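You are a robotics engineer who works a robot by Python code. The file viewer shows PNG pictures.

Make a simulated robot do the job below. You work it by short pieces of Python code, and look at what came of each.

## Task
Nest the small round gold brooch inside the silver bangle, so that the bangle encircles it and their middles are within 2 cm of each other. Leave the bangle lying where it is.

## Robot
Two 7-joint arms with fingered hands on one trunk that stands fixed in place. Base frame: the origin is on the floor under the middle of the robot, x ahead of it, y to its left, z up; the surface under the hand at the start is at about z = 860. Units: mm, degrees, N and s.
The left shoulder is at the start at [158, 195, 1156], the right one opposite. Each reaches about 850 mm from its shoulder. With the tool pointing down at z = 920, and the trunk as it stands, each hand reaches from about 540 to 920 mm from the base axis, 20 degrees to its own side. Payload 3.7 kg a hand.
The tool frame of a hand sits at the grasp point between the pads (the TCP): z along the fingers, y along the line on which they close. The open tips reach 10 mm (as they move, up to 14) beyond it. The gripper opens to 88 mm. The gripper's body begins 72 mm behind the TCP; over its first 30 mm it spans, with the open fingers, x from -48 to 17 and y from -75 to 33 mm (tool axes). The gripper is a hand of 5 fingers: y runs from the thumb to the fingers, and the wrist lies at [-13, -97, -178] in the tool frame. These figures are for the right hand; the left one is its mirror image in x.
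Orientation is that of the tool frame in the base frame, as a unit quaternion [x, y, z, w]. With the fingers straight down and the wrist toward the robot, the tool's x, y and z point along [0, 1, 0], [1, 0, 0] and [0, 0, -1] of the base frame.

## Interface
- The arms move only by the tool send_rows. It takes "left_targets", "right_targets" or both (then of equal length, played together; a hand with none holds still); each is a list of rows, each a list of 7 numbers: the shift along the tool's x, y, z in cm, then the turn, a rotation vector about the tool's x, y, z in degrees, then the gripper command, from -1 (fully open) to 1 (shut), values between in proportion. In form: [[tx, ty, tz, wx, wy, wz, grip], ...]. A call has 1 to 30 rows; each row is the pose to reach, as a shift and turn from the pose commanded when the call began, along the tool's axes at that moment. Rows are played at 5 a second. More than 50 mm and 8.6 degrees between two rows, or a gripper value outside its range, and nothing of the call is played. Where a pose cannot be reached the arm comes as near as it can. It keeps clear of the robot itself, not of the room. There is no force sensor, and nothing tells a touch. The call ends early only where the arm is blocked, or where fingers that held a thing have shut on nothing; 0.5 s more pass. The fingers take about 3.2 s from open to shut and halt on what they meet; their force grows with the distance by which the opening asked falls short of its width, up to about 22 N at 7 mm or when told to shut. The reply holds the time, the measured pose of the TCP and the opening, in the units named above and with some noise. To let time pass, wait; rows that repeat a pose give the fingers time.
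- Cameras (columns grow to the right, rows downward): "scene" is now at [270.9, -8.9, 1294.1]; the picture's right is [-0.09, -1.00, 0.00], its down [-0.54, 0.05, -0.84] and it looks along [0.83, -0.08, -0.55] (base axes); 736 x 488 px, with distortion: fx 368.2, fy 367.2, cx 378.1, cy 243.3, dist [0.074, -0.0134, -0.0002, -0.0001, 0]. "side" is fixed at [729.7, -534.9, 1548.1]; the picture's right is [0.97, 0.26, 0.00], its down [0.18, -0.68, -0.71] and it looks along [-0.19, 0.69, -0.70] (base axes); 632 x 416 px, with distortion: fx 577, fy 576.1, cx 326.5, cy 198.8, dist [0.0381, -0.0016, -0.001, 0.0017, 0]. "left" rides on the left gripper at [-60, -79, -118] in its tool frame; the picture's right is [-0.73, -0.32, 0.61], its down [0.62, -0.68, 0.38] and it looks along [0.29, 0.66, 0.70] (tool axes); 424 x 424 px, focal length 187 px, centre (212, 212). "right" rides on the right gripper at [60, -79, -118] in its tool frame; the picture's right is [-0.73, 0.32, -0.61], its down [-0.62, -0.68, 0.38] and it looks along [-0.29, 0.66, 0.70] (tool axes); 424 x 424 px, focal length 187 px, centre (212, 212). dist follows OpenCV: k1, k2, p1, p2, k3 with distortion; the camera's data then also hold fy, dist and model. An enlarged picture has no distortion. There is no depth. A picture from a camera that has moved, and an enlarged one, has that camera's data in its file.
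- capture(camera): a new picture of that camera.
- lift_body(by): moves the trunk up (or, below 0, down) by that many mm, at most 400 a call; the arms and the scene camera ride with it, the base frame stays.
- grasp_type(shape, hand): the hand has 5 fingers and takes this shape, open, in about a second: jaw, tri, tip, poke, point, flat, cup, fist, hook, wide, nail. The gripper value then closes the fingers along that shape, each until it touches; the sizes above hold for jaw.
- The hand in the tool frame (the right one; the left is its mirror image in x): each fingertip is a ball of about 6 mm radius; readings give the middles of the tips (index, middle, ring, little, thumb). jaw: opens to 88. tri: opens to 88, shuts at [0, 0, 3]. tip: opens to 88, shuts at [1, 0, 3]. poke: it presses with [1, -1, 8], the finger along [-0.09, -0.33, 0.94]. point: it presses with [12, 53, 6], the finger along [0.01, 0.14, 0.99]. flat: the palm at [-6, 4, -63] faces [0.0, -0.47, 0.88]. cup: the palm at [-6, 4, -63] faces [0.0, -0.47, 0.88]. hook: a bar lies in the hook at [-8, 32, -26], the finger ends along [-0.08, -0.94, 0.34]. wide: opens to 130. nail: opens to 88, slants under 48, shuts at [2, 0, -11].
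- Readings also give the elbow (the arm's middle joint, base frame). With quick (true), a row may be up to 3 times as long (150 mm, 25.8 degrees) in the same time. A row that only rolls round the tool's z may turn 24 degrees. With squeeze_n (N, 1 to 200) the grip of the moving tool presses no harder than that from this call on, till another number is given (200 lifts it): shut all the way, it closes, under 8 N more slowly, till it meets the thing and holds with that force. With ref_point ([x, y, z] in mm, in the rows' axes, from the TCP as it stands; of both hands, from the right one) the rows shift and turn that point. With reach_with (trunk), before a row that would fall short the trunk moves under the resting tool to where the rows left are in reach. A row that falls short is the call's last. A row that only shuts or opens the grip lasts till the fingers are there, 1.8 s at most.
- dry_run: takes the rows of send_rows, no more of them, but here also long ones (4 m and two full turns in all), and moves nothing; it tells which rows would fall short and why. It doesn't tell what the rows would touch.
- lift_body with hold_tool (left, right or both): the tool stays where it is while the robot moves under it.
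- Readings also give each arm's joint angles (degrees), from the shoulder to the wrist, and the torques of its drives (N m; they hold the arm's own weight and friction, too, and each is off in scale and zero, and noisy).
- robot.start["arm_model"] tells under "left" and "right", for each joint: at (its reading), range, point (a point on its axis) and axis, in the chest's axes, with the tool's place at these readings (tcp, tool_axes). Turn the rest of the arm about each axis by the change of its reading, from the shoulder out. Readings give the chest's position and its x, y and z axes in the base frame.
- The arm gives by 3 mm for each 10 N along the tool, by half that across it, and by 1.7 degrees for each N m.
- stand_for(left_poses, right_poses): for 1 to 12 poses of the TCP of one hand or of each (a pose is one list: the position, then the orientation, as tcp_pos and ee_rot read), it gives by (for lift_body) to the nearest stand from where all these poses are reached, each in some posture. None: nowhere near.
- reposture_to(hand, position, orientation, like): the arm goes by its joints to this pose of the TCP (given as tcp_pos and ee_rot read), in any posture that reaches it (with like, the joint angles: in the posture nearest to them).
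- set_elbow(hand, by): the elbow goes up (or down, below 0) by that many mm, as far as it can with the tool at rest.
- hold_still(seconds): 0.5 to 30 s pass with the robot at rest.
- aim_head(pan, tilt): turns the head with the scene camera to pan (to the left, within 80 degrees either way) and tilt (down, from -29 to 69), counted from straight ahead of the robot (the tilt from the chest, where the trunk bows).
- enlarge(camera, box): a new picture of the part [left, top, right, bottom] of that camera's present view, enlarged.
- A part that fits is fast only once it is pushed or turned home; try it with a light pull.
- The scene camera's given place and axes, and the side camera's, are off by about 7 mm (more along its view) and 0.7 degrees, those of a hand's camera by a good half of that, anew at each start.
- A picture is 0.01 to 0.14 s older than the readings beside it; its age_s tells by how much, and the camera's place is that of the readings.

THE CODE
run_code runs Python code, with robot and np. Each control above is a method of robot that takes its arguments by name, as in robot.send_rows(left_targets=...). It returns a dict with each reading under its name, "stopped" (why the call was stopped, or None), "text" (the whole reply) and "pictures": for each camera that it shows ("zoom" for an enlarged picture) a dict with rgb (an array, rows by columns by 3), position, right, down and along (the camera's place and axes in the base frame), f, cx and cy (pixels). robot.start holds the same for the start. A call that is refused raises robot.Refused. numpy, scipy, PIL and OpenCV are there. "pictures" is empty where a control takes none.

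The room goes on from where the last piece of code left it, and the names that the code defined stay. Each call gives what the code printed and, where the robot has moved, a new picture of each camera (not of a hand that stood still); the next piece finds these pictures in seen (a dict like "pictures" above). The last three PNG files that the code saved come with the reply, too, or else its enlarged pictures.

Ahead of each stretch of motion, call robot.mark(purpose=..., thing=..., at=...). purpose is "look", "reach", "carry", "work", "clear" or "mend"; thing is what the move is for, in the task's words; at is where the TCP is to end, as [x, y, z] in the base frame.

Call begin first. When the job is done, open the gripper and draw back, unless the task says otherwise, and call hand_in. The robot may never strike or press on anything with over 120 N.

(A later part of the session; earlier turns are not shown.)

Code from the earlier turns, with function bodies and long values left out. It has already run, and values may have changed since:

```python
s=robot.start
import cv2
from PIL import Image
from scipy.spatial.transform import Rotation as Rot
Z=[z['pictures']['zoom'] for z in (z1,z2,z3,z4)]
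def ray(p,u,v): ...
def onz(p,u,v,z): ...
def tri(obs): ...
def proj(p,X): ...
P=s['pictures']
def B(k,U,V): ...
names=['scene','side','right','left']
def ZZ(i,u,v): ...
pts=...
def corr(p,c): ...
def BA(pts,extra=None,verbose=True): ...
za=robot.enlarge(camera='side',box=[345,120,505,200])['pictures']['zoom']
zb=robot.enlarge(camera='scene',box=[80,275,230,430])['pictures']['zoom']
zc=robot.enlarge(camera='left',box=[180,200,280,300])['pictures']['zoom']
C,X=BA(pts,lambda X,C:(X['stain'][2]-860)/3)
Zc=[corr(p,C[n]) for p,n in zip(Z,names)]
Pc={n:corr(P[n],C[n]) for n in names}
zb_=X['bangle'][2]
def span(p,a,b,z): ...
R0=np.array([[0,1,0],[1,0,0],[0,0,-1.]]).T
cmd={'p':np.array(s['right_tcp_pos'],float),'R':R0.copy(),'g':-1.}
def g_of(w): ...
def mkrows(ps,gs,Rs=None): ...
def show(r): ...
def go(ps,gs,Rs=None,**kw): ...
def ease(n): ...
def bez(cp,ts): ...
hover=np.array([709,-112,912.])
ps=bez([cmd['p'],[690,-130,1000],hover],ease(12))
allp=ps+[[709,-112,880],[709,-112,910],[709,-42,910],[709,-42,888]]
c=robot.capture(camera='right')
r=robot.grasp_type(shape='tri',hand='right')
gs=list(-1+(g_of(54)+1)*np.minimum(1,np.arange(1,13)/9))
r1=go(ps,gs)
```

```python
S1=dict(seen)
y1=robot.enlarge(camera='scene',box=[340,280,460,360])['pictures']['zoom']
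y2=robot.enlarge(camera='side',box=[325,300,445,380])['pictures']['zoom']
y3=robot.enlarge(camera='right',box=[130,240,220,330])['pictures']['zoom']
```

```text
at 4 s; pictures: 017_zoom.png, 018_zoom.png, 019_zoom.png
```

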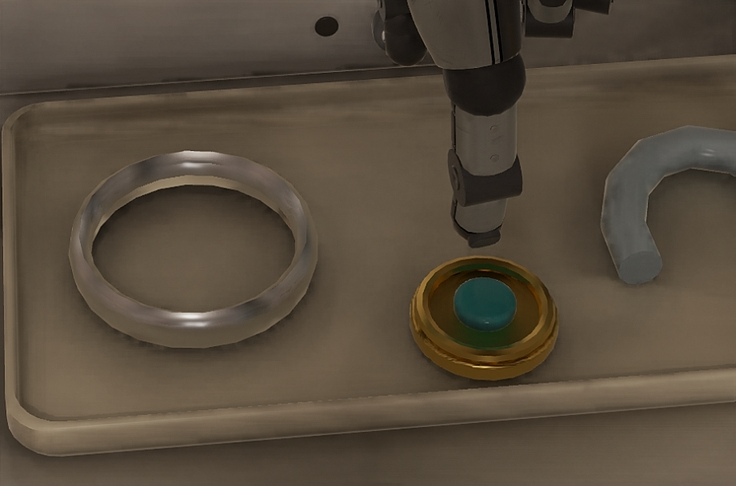

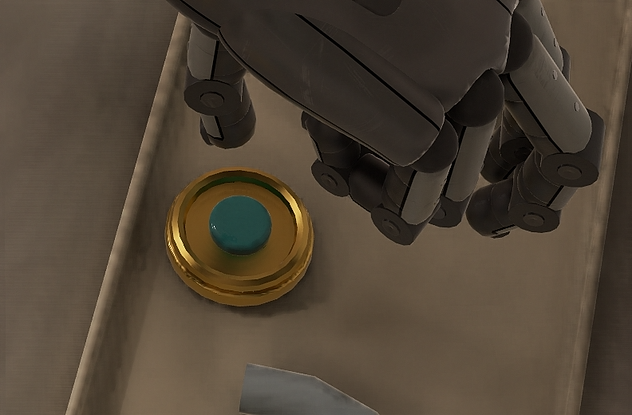

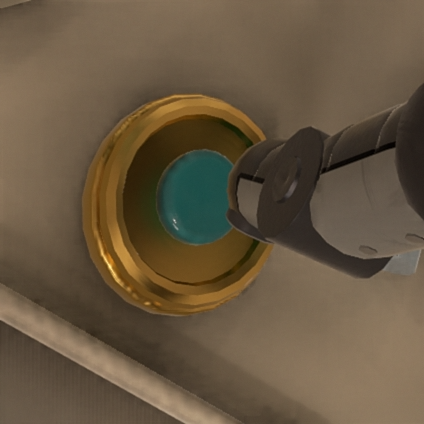

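```python
y4=robot.enlarge(camera='right',box=[60,150,170,260])['pictures']['zoom']
y5=robot.enlarge(camera='right',box=[180,160,260,240])['pictures']['zoom']
im=Image.fromarray(S1['right']['rgb']).resize((1272,1272),Image.BICUBIC);im.save('r1.png')
Image.fromarray(np.hstack([y4['rgb'],y5['rgb']])).resize((1696,848),Image.BICUBIC).save('r2.png')
print({k:v for k,v in S1['right'].items() if k!='rgb'})
print({k:v for k,v in y4.items() if k!='rgb'})
print({k:v for k,v in y1.items() if k!='rgb'})
```

```text
{'position': array([ 628.4,  -51.7, 1028.5]), 'right': array([ 0.3, -0.7,  0.6]), 'down': array([-0.7, -0.6, -0.4]), 'along': array([ 0.7, -0.3, -0.7]), 'f': 187.3, 'cx': 212.0, 'cy': 212.0, 'age_s': 0.047}
{'position': array([ 628.4,  -51.7, 1028.5]), 'right': array([ 0.3, -0.7,  0.6]), 'down': array([-0.7, -0.6, -0.4]), 'along': array([ 0.7, -0.3, -0.7]), 'f': 721.8, 'cx': 585.9, 'cy': 239.0, 'age_s': 0.047}
{'position': array([ 270.7,   -8.8, 1294.3]), 'right': array([-0.1, -1. ,  0. ]), 'down': array([-0.5,  0.1, -0.8]), 'along': array([ 0.8, -0.1, -0.5]), 'f': 2253.0, 'cx': 234.9, 'cy': -224.3, 'age_s': 0.04}
at 4 s; pictures: r1.png, r2.png
```

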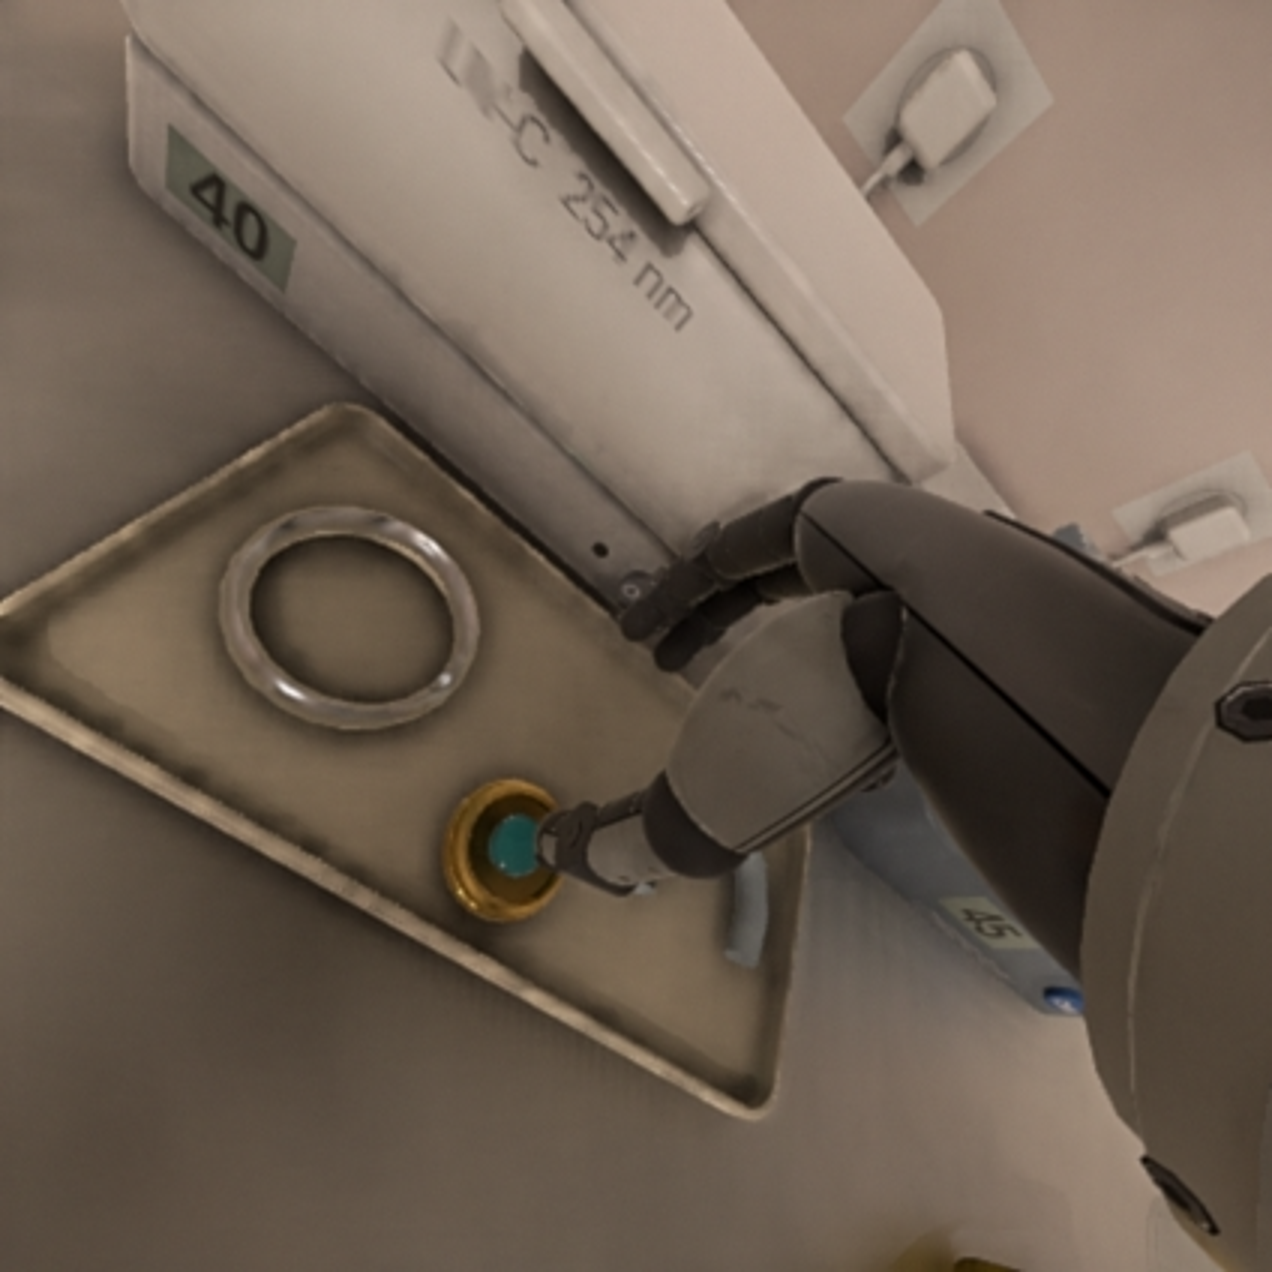

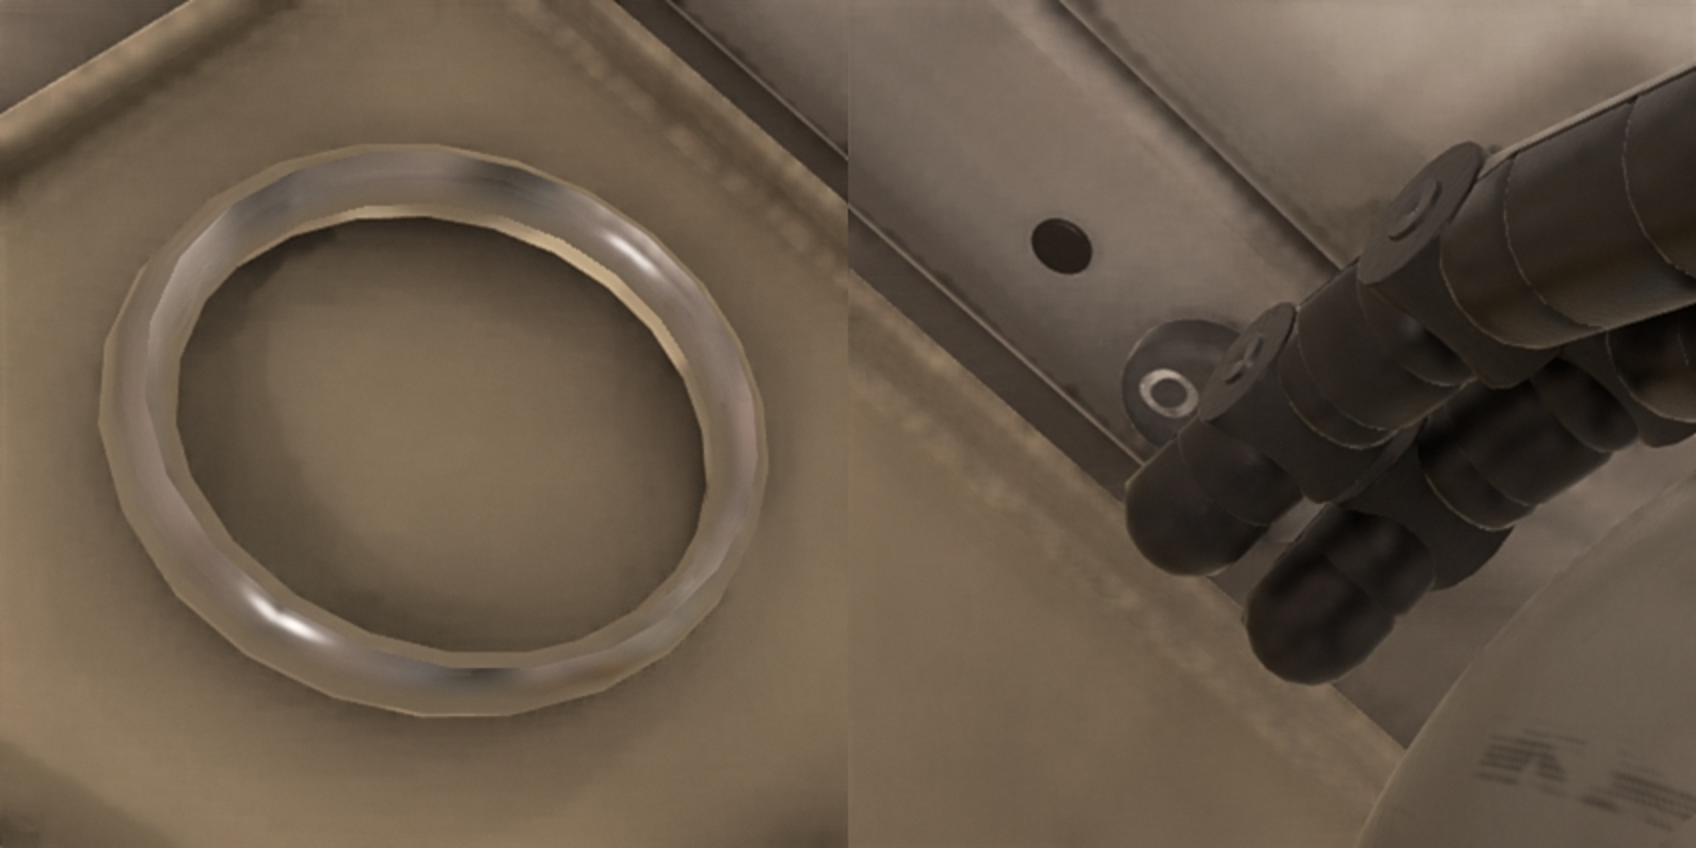

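```python
def B1(U,V): return ('right',S1['right'],(U+.5)/3-.5,(V+.5)/3-.5)
pts['s2b'].append(B1(1054,99));pts['s2c'].append(B1(918,226));pts['s2d'].append(B1(843,120))
pts['s3a'].append(B1(1250,451));pts['s3d'].append(B1(1111,515))
pts['dot'].append(('right',y5,106.7,122.7));pts['dot'].append(('scene',y1,326,26))
pts['40'].append(B1(230,212));pts['45'].append(B1(987,922))
pts['gem2']=[('scene',y1,484,301),('side',y2,240,223),('right',y3,201,196)]
pts['index']=[('right',y5,168,258),('side',y2,505,160),('scene',y1,403,42)][:1]+[('scene',y1,403,42)]
pts['middle']=[('right',y5,230,310),('side',y2,493,213)]
pts['thumb']=[('right',y3,270,188),('scene',y1,478,220),('side',y2,228,123)]
def tips(r):
    return np.array(r['right_tcp_pos'])+Rot.from_quat(r['right_ee_rot']).apply(np.array(r['right_fingertips']))
T=tips(r1);print(T)
def ex(X,C): return np.concatenate([[(X['stain'][2]-860)/4],(X['index']-T[0])/1.5,(X['middle']-T[1])/1.5,(X['thumb']-T[4])/1.5])
C,X=BA(pts,ex)
```

```text
[[ 741.  -106.1  907.1]
 [ 739.6 -120.6  907.9]
 [ 703.  -133.6  957.5]
 [ 701.  -142.4  963.5]
 [ 674.4 -112.6  909. ]]
scene [6.93, -6.37, 4.48, 0.23, 0.03, 0.33]
side [2.28, -1.21, 6.34, 0.03, -0.06, -0.17]
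right [2.0, 4.89, 2.55, -0.48, 0.09, -0.6]
left [-0.66, 0.88, 5.25, -0.15, 0.1, -0.01]
s2a [1103.8  -50.5 1059. ] [3.9 1.6 1.7] [[-0.1, 0.3], [-0.3, -0.4], [-0.1, 0.1]]
s2b [1100.7 -127.4 1059.2] [2.9 1.6 1.5] [[-0.5, 0.0], [0.1, -0.2], [0.1, -0.2], [0.0, 0.3]]
s2c [1101.9 -128.4  981.8] [3.6 1.5 1.6] [[-0.3, -0.3], [0.5, 0.4], [0.3, -0.1], [0.1, 0.1]]
s2d [1102.3  -50.6  980.9] [3.6 1.5 1.6] [[0.2, 0.3], [-0.2, 0.1], [0.1, 0.7], [0.1, -0.5]]
s1a [1109.5  291.7 1057.1] [24.3  8.5  7.1] [[-0.0, -0.1], [0.1, 0.1]]
s1b [1098.6  211.4 1059.9] [17.7  4.5  5.2] [[0.0, 0.0], [-0.0, -0.0]]
s1c [1087.   210.   986.5] [18.4  4.8  7.2] [[0.0, -0.2], [0.2, 0.2]]
s1d [1091.   288.2  984.9] [24.2  8.6  9.5] [[0.0, -0.1], [0.1, 0.1]]
s3a [1099.4 -390.4 1060.8] [2.9 2.2 1.9] [[0.2, 0.3], [0.2, -0.3], [-0.1, -0.1]]
s3b [1079.7 -457.5 1065.9] [9.6 4.8 3.2] [[0.0, -0.1], [-0.1, 0.0]]
s3c [1101.2 -468.5  983.2] [11.7  5.8  4.7] [[0.1, -0.3], [-0.4, 0.1]]
s3d [1101.7 -393.4  981.6] [3.6 2.4 2.1] [[0.4, 0.3], [-0.1, 0.1], [0.1, -0.7]]
dot [784.3 -89.9 880.5] [1.2 0.9 1.2] [[0.1, -0.1], [0.1, 0.1], [-0.4, 0.1], [0.1, -0.2], [-0.1, -0.0], [0.1, -0.1]]
gem [ 709.7 -115.2  873.4] [1.1 1.  1.3] [[0.0, -0.2], [0.1, 0.0], [-0.3, 0.2], [0.0, -0.1]]
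bangle [708.8 -45.2 870.4] [1.2 1.  1.4] [[0.1, -0.1], [-0.3, -0.5], [0.4, 0.7], [-0.6, 0.1]]
red [778.4 320.7 891.1] [2.2 2.3 2.2] [[0.1, -0.0], [-0.1, -0.1], [0.3, 0.1]]
stain [599.8 279.2 860.9] [1.8 2.1 2.2] [[0.1, -0.0], [0.1, 0.0], [-0.0, 0.1]]
40 [784.8  61.  880.1] [1.8 1.3 1.7] [[-0.2, 0.4], [0.1, 0.1], [-0.4, -0.7], [0.4, 0.2]]
45 [ 761.8 -338.8  892.3] [1.6 1.6 1.5] [[-0.6, -0.1], [0.3, 0.6], [0.1, 0.1]]
stain2 [597.2 207.1 861. ] [1.6 1.7 2.1] [[-0.1, 0.1], [-0.1, -0.0], [0.0, -0.1]]
stain3 [606.2 228.3 861. ] [1.7 1.8 2.2] [[-0.1, 0.0], [0.1, 0.0], [-0.2, 0.0]]
dot2 [789.8 292.2 900.1] [2.1 2.2 2.1] [[-0.1, 0.2], [-0.1, -0.1]]
gem2 [ 679.1 -117.1  873.1] [1.  0.9 1.2] [[0.2, 0.1], [0.1, -0.1], [-0.0, -0.0]]
index [ 740.8 -105.5  907.6] [1.2 0.9 1.2] [[0.0, -0.4], [0.6, 0.5]]
middle [ 740.2 -120.3  908.3] [1.  0.9 1. ] [[-0.0, -0.0], [-0.1, 0.1]]
thumb [ 673.3 -112.3  908.5] [1.  0.9 1. ] [[-0.1, 0.2], [0.0, -0.5], [0.3, 0.1]]
at 4 s; pictures: none, as the robot has not moved
```

```python
Zc=[corr(p,C[n]) for p,n in zip(Z,names)]
Y1,Y2,Y3,Y4=corr(y1,C['scene']),corr(y2,C['side']),corr(y3,C['right']),corr(y4,C['right'])
R1=corr(S1['right'],C['right'])
for z in (866,869,872,875):
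    print(z,'rim top: scene',onz(Y1,500,390,z),'side',onz(Y2,128,215,z),'hand',onz(Y3,100,352,z))
    print('   inner edge scene',onz(Y1,500,384,z),'side',onz(Y2,137,215,z),'hand',onz(Y3,100,340,z))
print('arch', [onz(Y2,*uv,870) for uv in [(245,365),(240,410),(312,373)]],[onz(Y1,*uv,870) for uv in [(602,210),(615,265),(638,266)]])
def circ(c,r,z,n=72):
    a=np.linspace(0,2*np.pi,n);return np.stack([c[0]+r*np.cos(a),c[1]+r*np.sin(a),np.full(n,z)],1)
def draw(p,curves,sc=1):
    im=cv2.resize(p['rgb'],None,fx=sc,fy=sc,interpolation=cv2.INTER_CUBIC).copy()
    for Xs,col in curves:
        uv=(proj(p,Xs)+.5)*sc-.5
        for u,v in uv: cv2.circle(im,(int(round(u)),int(round(v))),1,col,-1)
    return im
b=X['gem2'];bg=X['bangle']
cur=[(circ(b,19,864.5),(255,0,0)),(circ(b,17.5,872),(0,255,0)),(circ(bg,33.2,870),(255,0,0)),(circ(bg,27,870),(0,255,255)),(circ(bg,30,875.5),(0,255,0))]
Image.fromarray(draw(Y1,cur,2)).save('a.png');Image.fromarray(draw(Y2,cur,2)).save('b.png');Image.fromarray(np.hstack([draw(Y3,cur,2),draw(Y4,cur,2)])).save('c.png')
```

```text
866 rim top: scene [ 656.3 -116.9  866. ] side [ 650.1 -118.4  866. ] hand [ 651.8 -116.4  866. ]
   inner edge scene [ 658.2 -117.3  866. ] side [ 652.4 -117.8  866. ] hand [ 653.2 -115.4  866. ]
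869 rim top: scene [ 653.6 -116.2  869. ] side [ 650.5 -120.2  869. ] hand [ 651.3 -115.3  869. ]
   inner edge scene [ 655.5 -116.6  869. ] side [ 652.7 -119.6  869. ] hand [ 652.8 -114.3  869. ]
872 rim top: scene [ 651.  -115.5  872. ] side [ 650.8 -122.   872. ] hand [ 650.9 -114.2  872. ]
   inner edge scene [ 652.9 -115.9  872. ] side [ 653.1 -121.4  872. ] hand [ 652.3 -113.2  872. ]
875 rim top: scene [ 648.4 -114.8  875. ] side [ 651.2 -123.8  875. ] hand [ 650.4 -113.1  875. ]
   inner edge scene [ 650.2 -115.2  875. ] side [ 653.4 -123.2  875. ] hand [ 651.8 -112.1  875. ]
arch [array([ 688.4, -154.2,  870. ]), array([ 689.8, -166.3,  870. ]), array([ 704.8, -152. ,  870. ])] [array([ 711.9, -155.4,  870. ]), array([ 691.5, -154.1,  870. ]), array([ 690.6, -160. ,  870. ])]
at 4 s; pictures: a.png, b.png, c.png
```

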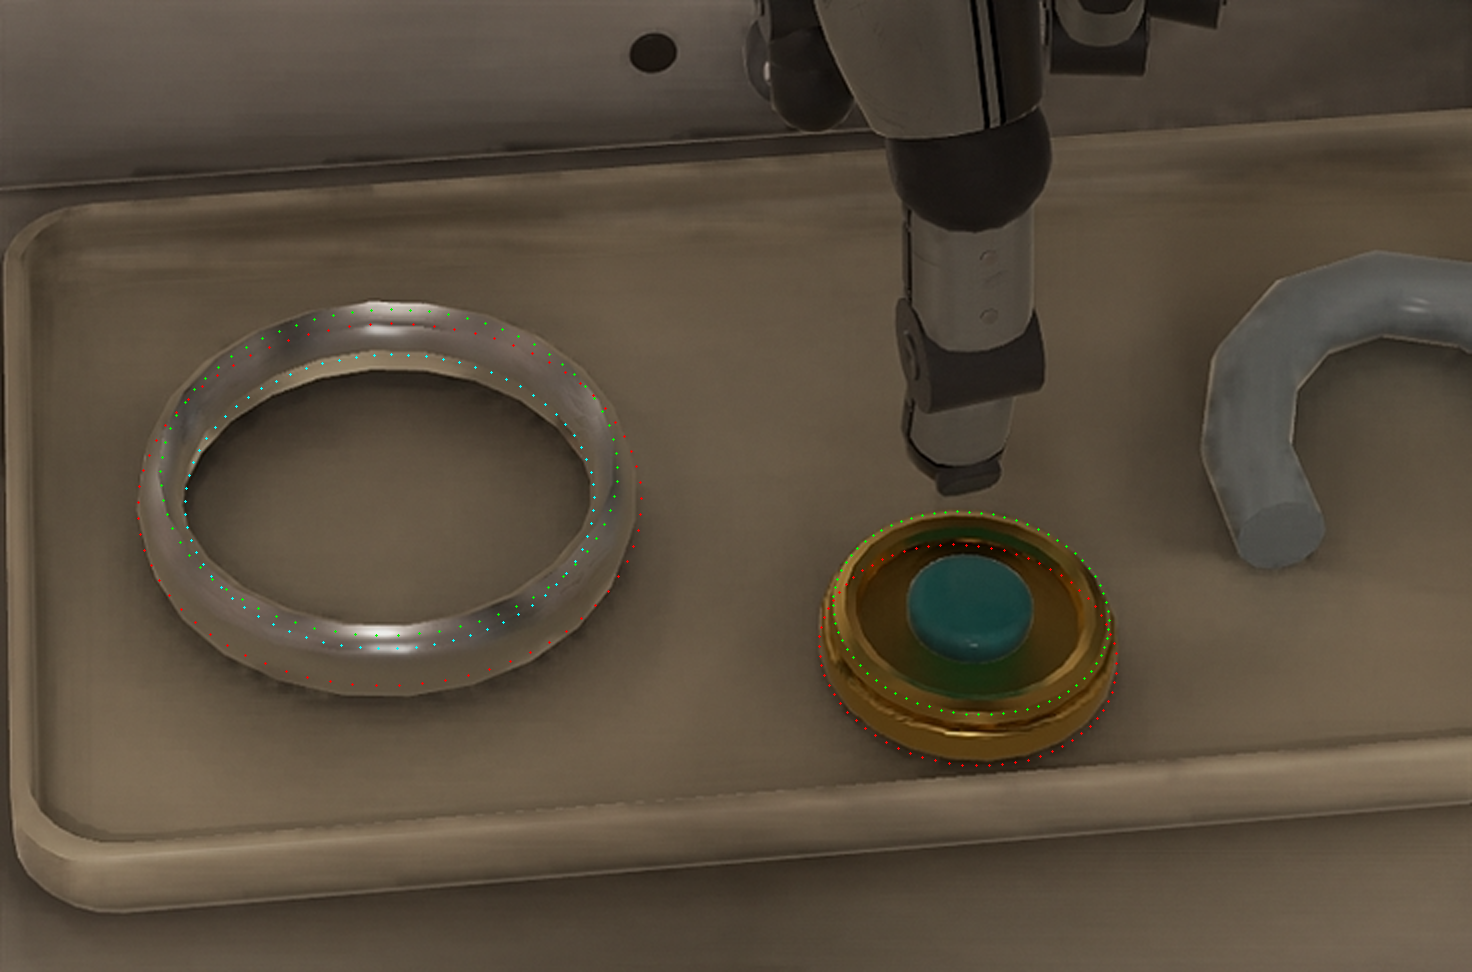

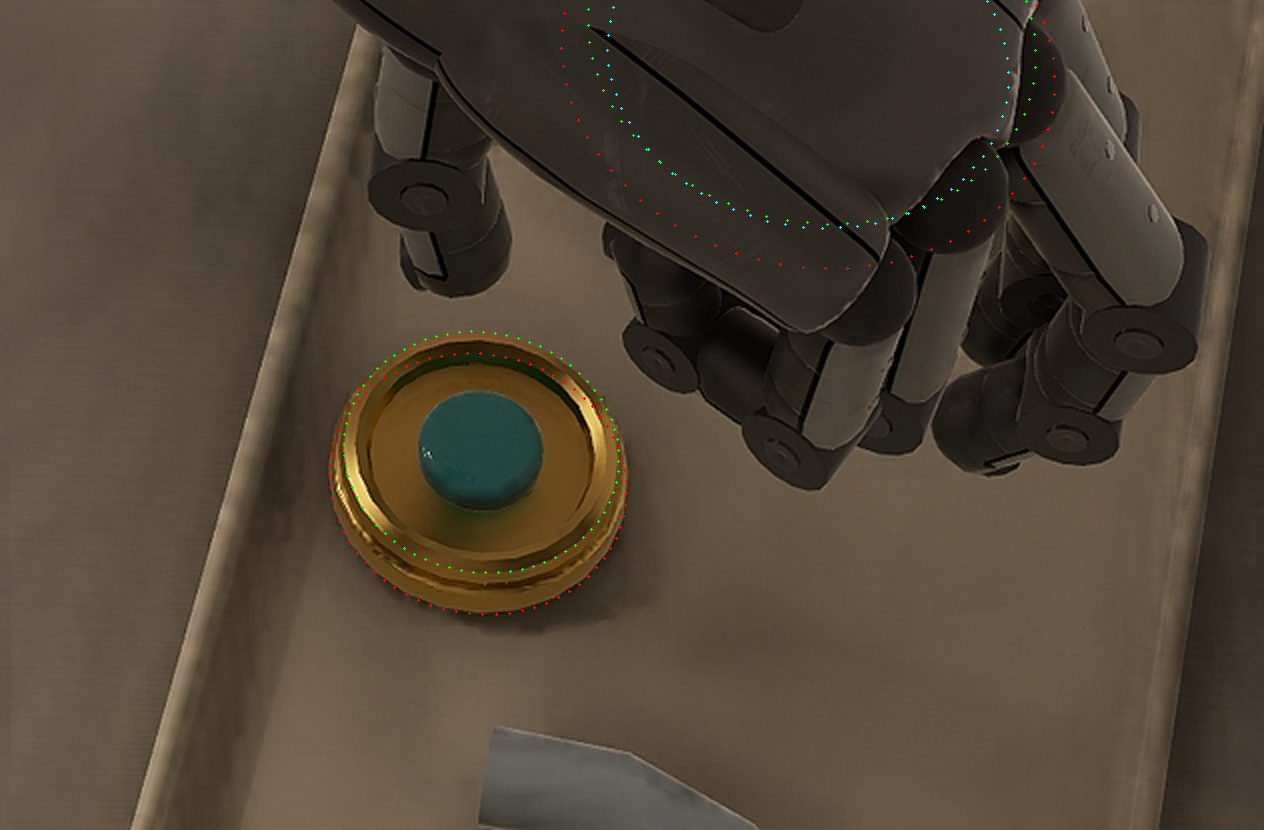

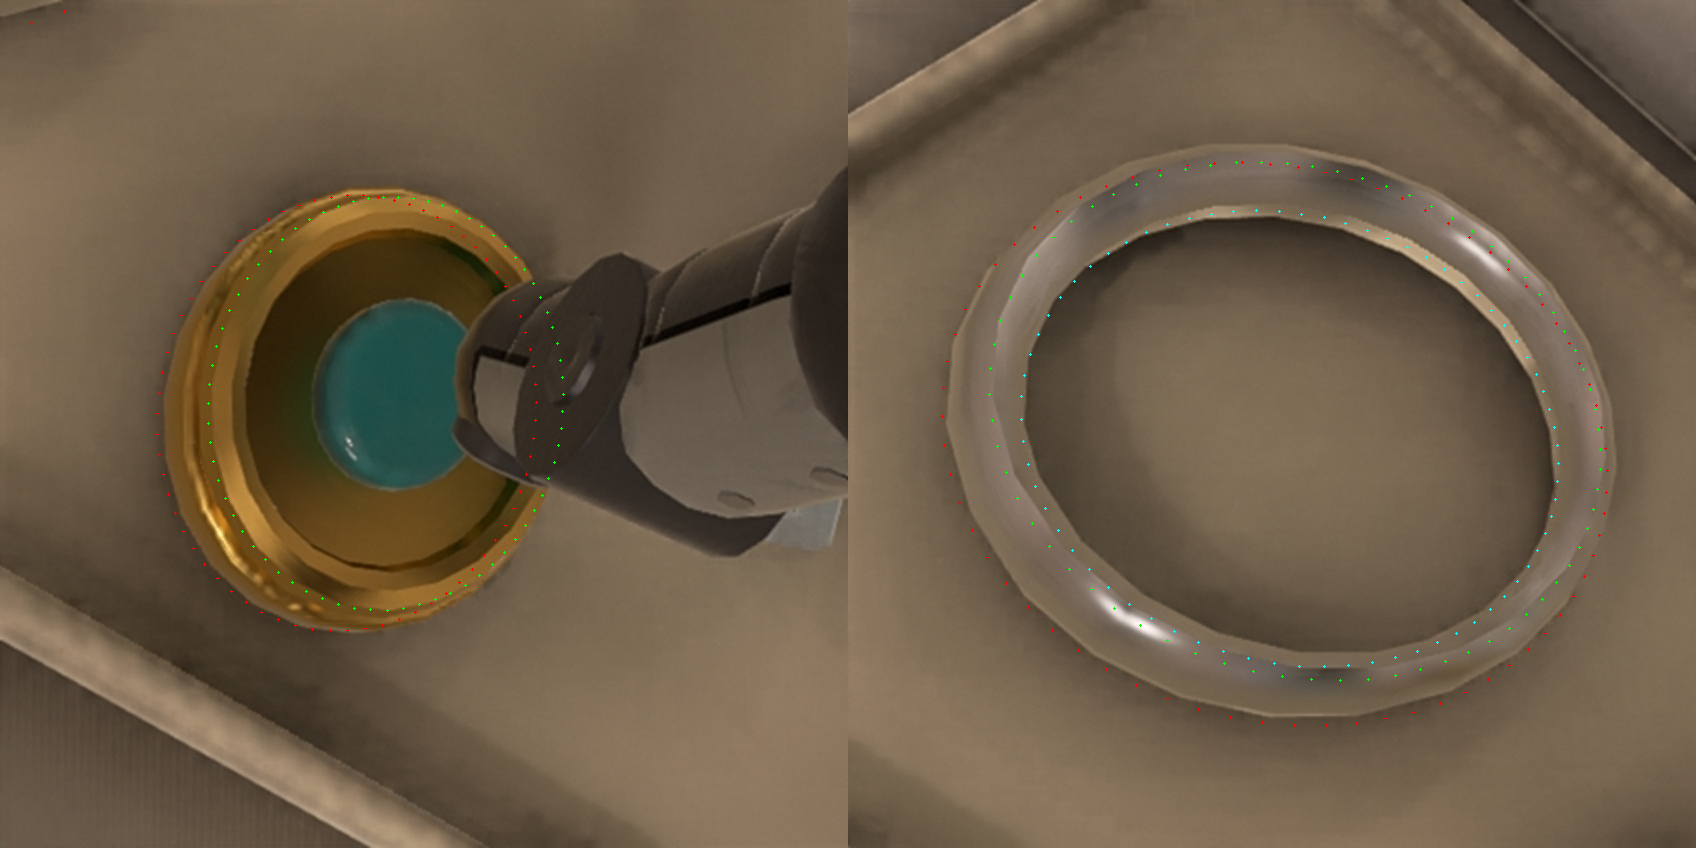

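```python
def Ry(a): return Rot.from_euler('z',a,degrees=True).as_matrix()@R0
def ony(p,u,v,y):
    o,d=ray(p,u,v);return o+d*(y-o[1])/d[1]
tc=np.array(r1['right_tcp_pos'])
for nm,uv,tx in [('little mcp',(430,145),-38),('ring mcp',(473,97),-24),('mid pip',(570,171),-14),('mid dip',(533,219),-14),('little pip',(391,226),-42)]:
    q=R0.T@(ony(Y2,*uv,tc[1]+tx)-tc);print(nm,q,'at bangle',np.array([709,-44.5,885])+Ry(65)@q)
bias=np.array([-.7,-.7,-.8])
goal=np.array([679.1,-117.1,875.5])-bias+Ry(65)@np.array([0,0.3,0])
n=15
e=np.concatenate([ease(12),np.ones(3)]);exy=np.concatenate([ease(10),np.ones(5)])
tz=np.clip((np.arange(1,n+1)-4)/11,0,1);ez=tz*tz*(3-2*tz)
ps=[np.array([*(cmd['p'][:2]+(goal[:2]-cmd['p'][:2])*a),cmd['p'][2]+(goal[2]-cmd['p'][2])*c]) for a,c in zip(exy,ez)]
Rs=[Ry(65*a) for a in e]
gs=[g_of(50)]*n
for p,a in zip(ps,e):print(p,round(65*a,1))
print(robot.dry_run(right_targets=mkrows(ps+[[679,-117,900],[709,-44,900],[709,-44,884]],gs+[0]*3,Rs+[Rs[-1]]*3))['text'])
```

```text
little mcp [-38.   15.1 -65.8] at bangle [749.8 -46.9 950.8]
ring mcp [-24.   22.3 -67.1] at bangle [740.2 -34.5 952.1]
mid pip [-14.   47.1 -32.3] at bangle [741.6  -7.7 917.3]
mid dip [-14.   41.4  -9.1] at bangle [739.2 -12.9 894.1]
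little pip [-42.    9.8 -36.6] at bangle [751.2 -53.4 921.6]
[ 708.2 -112.1  912. ] 1.3
[ 706.  -112.4  912. ] 4.8
[ 702.7 -112.9  912. ] 10.2
[ 698.8 -113.5  912. ] 16.9
[ 694.5 -114.1  911.2] 24.5
[ 690.2 -114.7  908.9] 32.5
[ 686.2 -115.2  905.5] 40.5
[ 683.  -115.7  901.3] 48.1
[ 680.7 -116.   896.6] 54.8
[ 679.9 -116.1  891.7] 60.2
[ 679.9 -116.1  887. ] 63.7
[ 679.9 -116.1  882.8] 65.0
[ 679.9 -116.1  879.4] 65.0
[ 679.9 -116.1  877.1] 65.0
[ 679.9 -116.1  876.3] 65.0
every row is in reach
right fingertips at the last pose, as now bent (base frame): [[716.0, -12.0, 881.0], [729.0, -19.0, 881.0], [725.0, -59.0, 930.0], [733.0, -63.0, 936.0], [694.0, -75.0, 882.0]]
at 4 s; pictures: scene, side
```

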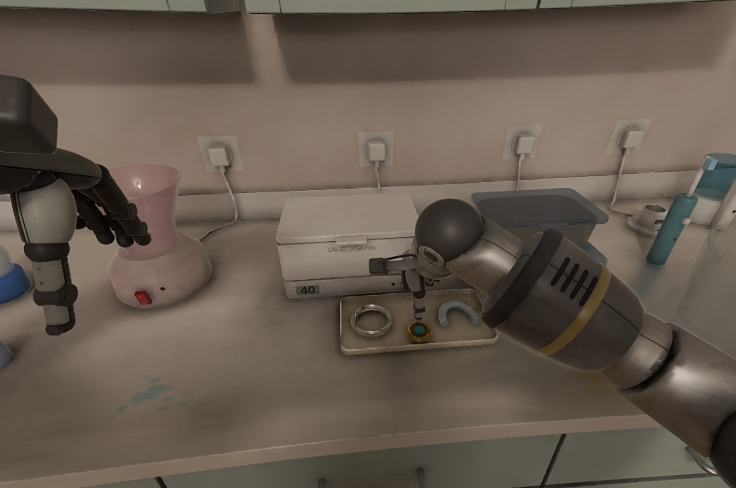

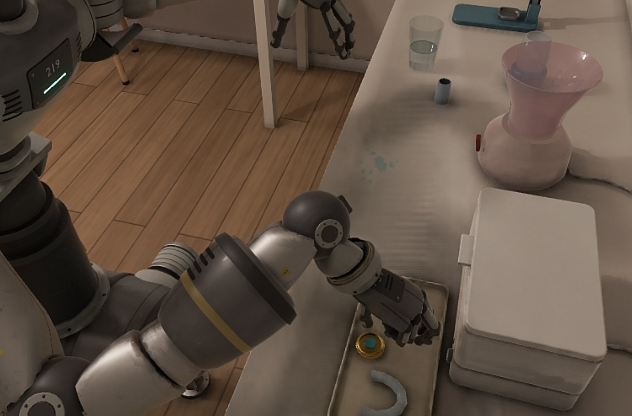

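```python
robot.mark(purpose='reach',thing='small round gold brooch',at=[679,-117,874])
r2=go(ps,gs,Rs)
print(tips(r2))
def look(X0,half=50):
    out={}
    for n in ('scene','side','right'):
        p=robot.capture(camera=n)['pictures'][n]
        pc=corr(p,C[n]);u,v=proj(pc,X0)[0];h=half*p['f']/((np.array(X0)-pc['position'])@pc['along'])
        H,W=p['rgb'].shape[:2]
        box=[int(max(0,u-h*W/H)),int(max(0,v-h)),int(min(W,u+h*W/H)),int(min(H,v+h))]
        out[n]=corr(robot.enlarge(camera=n,box=box)['pictures']['zoom'],C[n])
    return out
L2=look([679,-117,875],48)
```

```text
stopped None
clock 7.1
right_tcp_pos [680.6, -117.6, 874.6]
right_ee_rot [0.217, 0.976, 0.002, 0.002]
right_gripper_width 49.8
right_shape tri
right_fingertips [[6.6, 30.6, 3.2], [-8.9, 31.5, 3.5], [-21.3, -6.1, -47.2], [-29.5, -7.2, -52.4], [-0.4, -31.6, 1.5]]
right_joint angles [74.0, 36.3, -49.7, 87.9, 76.6, -69.6, -28.9]
right_joint torques [15.91, 3.03, 6.46, 3.3, 0.28, 0.29, -0.03]
right_elbow [394.4, -375.1, 1000.5]
chest position [139.7, -0.3, 1162.3]
[[ 687.6  -87.1  871.5]
 [ 702.   -92.8  871.3]
 [ 697.1 -132.3  921.8]
 [ 704.  -136.8  927.1]
 [ 667.6 -146.4  873. ]]
at 7 s; pictures: scene, right, side, 026_zoom.png, 028_zoom.png, 030_zoom.png
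```

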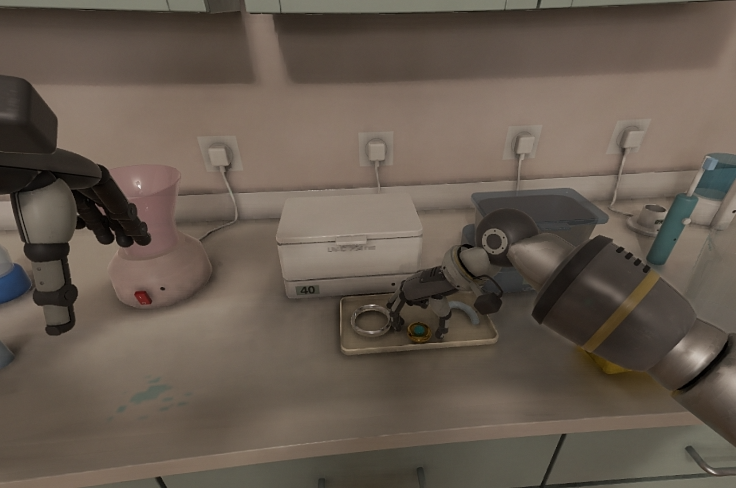

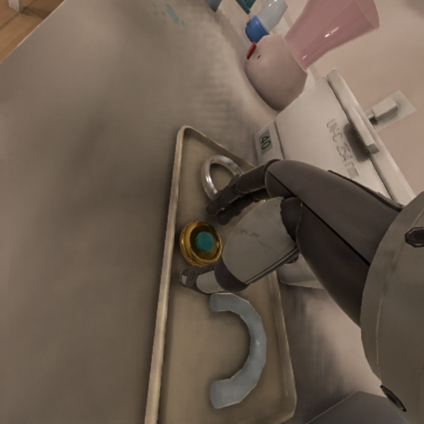

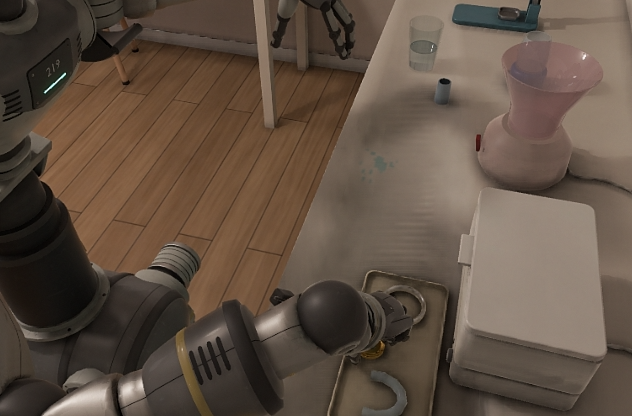

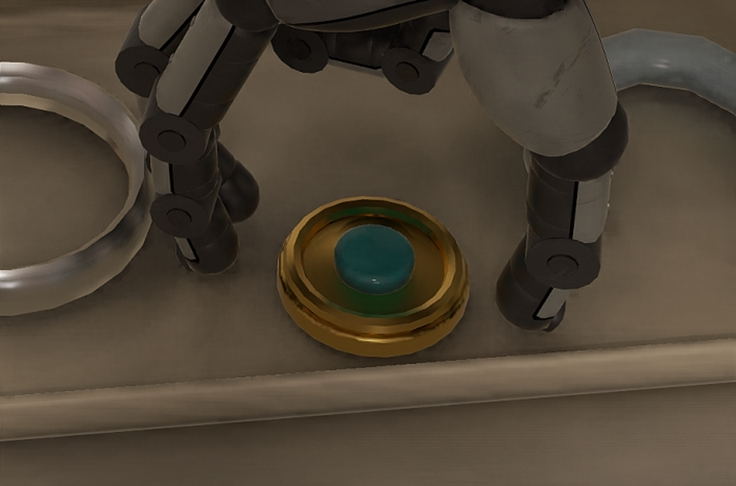

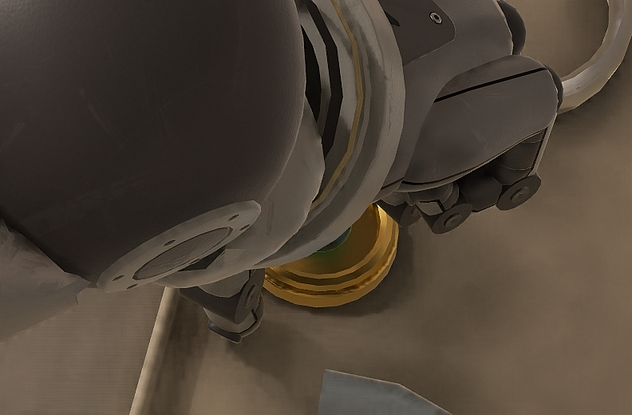

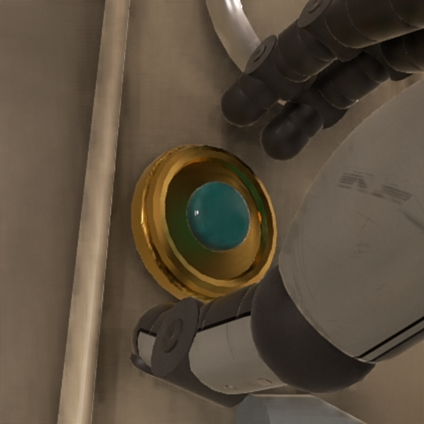

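```python
g,e_=tri([(L2['scene'],374,254),(L2['right'],220,216)]);print('gem',g,e_)
ix=tri([(L2['scene'],210,246),(L2['right'],241,105)]);print('index',ix)
md=tri([(L2['scene'],232,195),(L2['right'],281,139)]);print('middle',md)
th=tri([(L2['scene'],529,296),(L2['right'],160,335)]);print('thumb',th)
for nm,q in (('i',ix),('m',md),('t',th)): print(nm,Ry(65).T@(q[0]-g))
cur=[(circ(g,19,g[2]-8.2),(255,0,0)),(circ(g,19,g[2]-4),(0,255,255)),(circ(g,16.2,g[2]-1.3),(0,255,0))]
Image.fromarray(draw(L2['scene'],cur,2)).save('a.png');Image.fromarray(draw(L2['right'],cur,3)).save('b.png')
```

```text
gem [ 680.7 -117.   873.4] [1.1, 1.1]
index (array([687.3, -85.3, 872.6]), [1.3, 1.3])
middle (array([699.9, -91.7, 873.4]), [1.4, 1.4])
thumb (array([ 666.7, -144.8,  873.1]), [0.9, 0.9])
i [ 7.5 31.5  0.8]
m [-6.7 31.1 -0. ]
t [  1.  -31.1   0.3]
at 7 s; pictures: a.png, b.png
```

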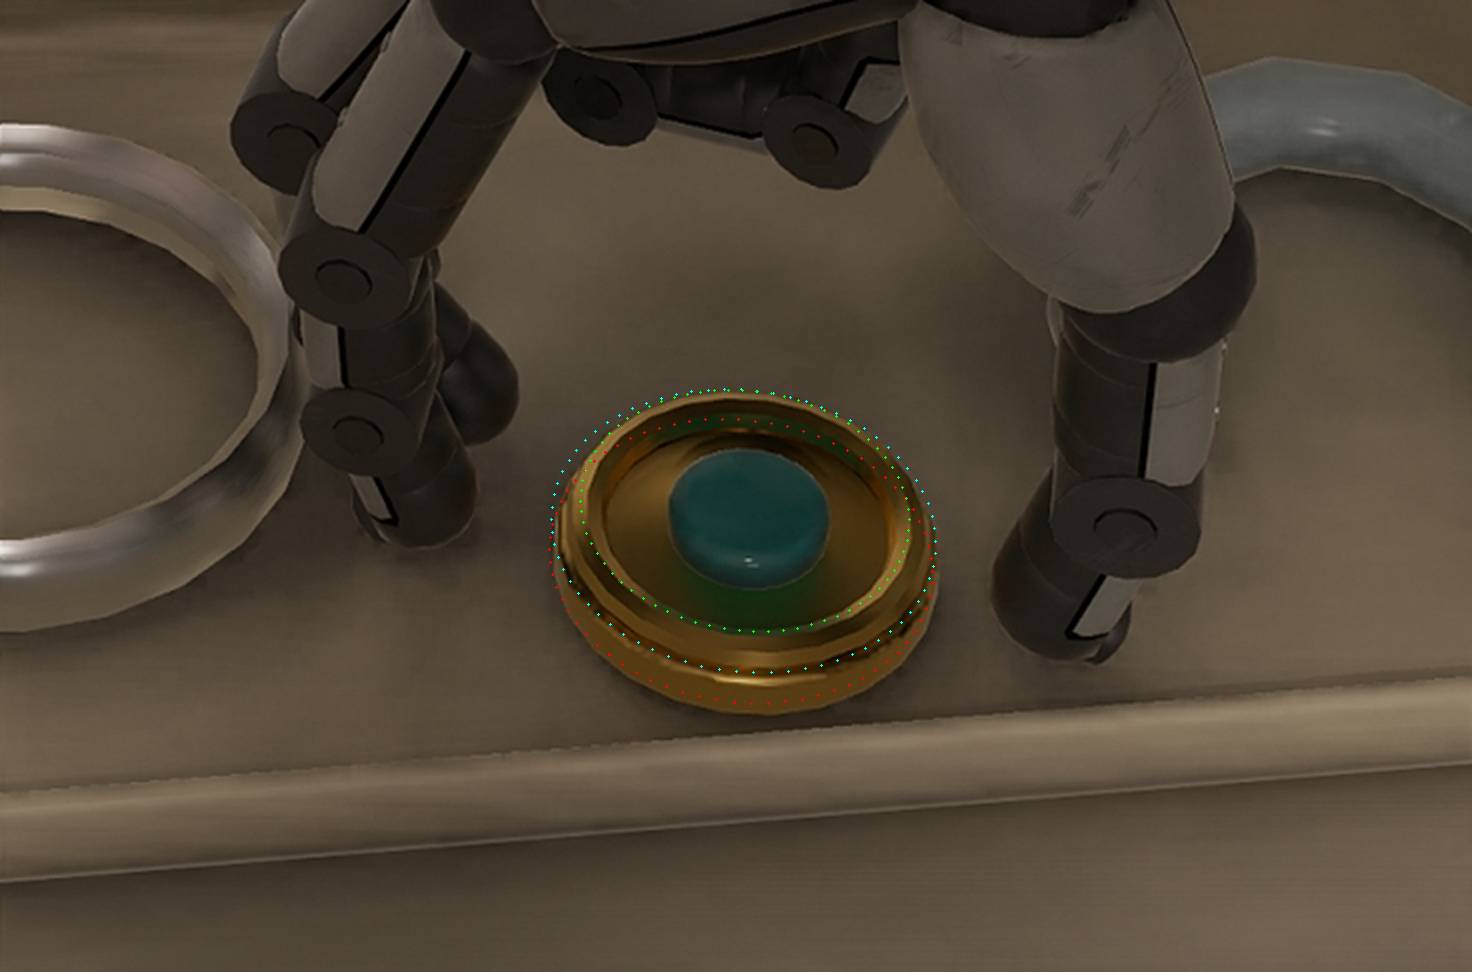

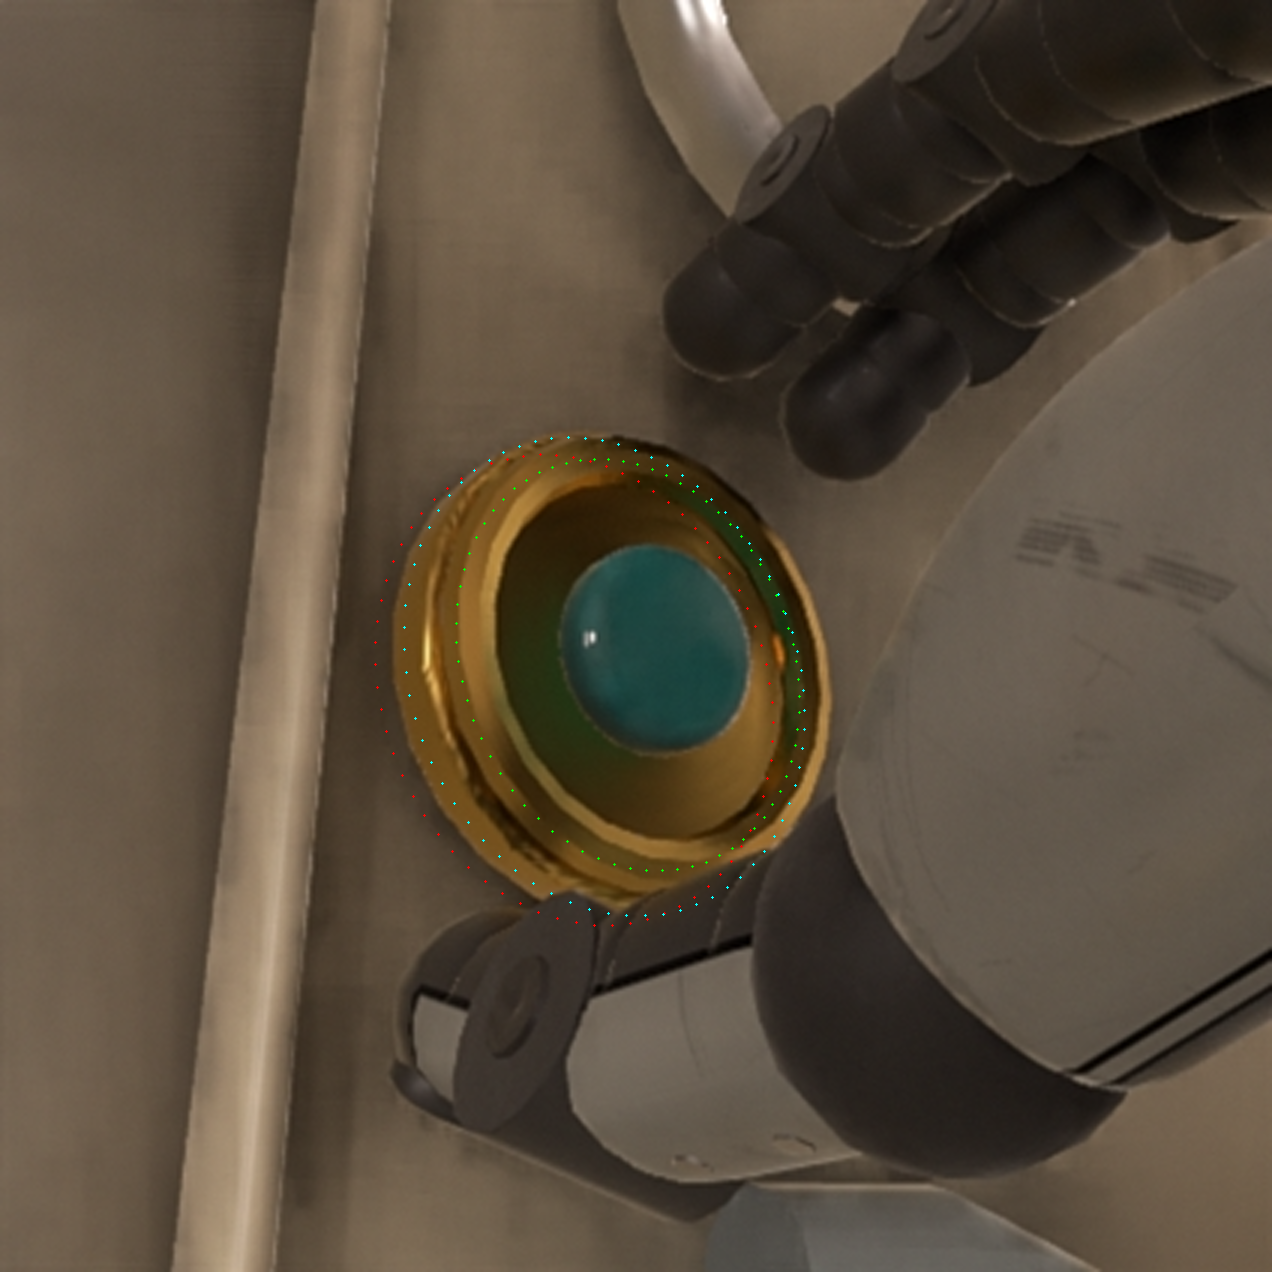

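```python
pg=cmd['p']+np.array([0,0,-2.2])
r3=go([pg,pg,pg],[cmd['g'],1,1],squeeze_n=5)
print(tips(r3));print(r3['text'][:300])
L3=look([679,-117,875],48)
```

```text
stopped None
clock 9.2
right_tcp_pos [680.2, -116.2, 873.6]
right_ee_rot [0.217, 0.976, 0.002, 0.002]
right_gripper_width 25.8
right_shape tri
right_fingertips [[6.8, 17.6, 3.8], [-8.0, 17.9, 2.7], [-20.8, -6.1, -51.1], [-30.2, -5.9, -55.8], [0.1, -23.6, 2.4]]
right_joint angles [73.9, 36.3, -49.7, 87.8, 76.5, -69.6, -29.0]
right_joint torques [14.73, 3.44, 5.59, 2.82, 0.17, 0.22, -0.08]
right_elbow [393.7, -374.5, 999.5]
chest position [139.4, -0.3, 1162.4]
[[ 681.5  -97.4  869.9]
 [ 695.  -103.4  871. ]
 [ 696.2 -130.7  924.7]
 [ 704.8 -134.5  929.5]
 [ 670.1 -137.5  871.1]]
clock: 9.2
left_tcp_pos: [520.3, 161.9, 1129.6]
left_ee_rot: [0.707, 0.708, 0.0, 0.0]
left_gripper_width: 87.7
left_shape: jaw
left_fingertips: [[-5.4, 48.3, 1.7], [9.1, 50.2, 2.4], [22.2, 49.8, 0.3], [36.3, 48.4, -16.1], [0.4, -50.5, 0.7]]
left_joint angles: [100.4, 48.1, -43.2, 134.2, 72.0, -115.1
at 9 s; pictures: scene, right, side, 034_zoom.png, 036_zoom.png, 038_zoom.png
```

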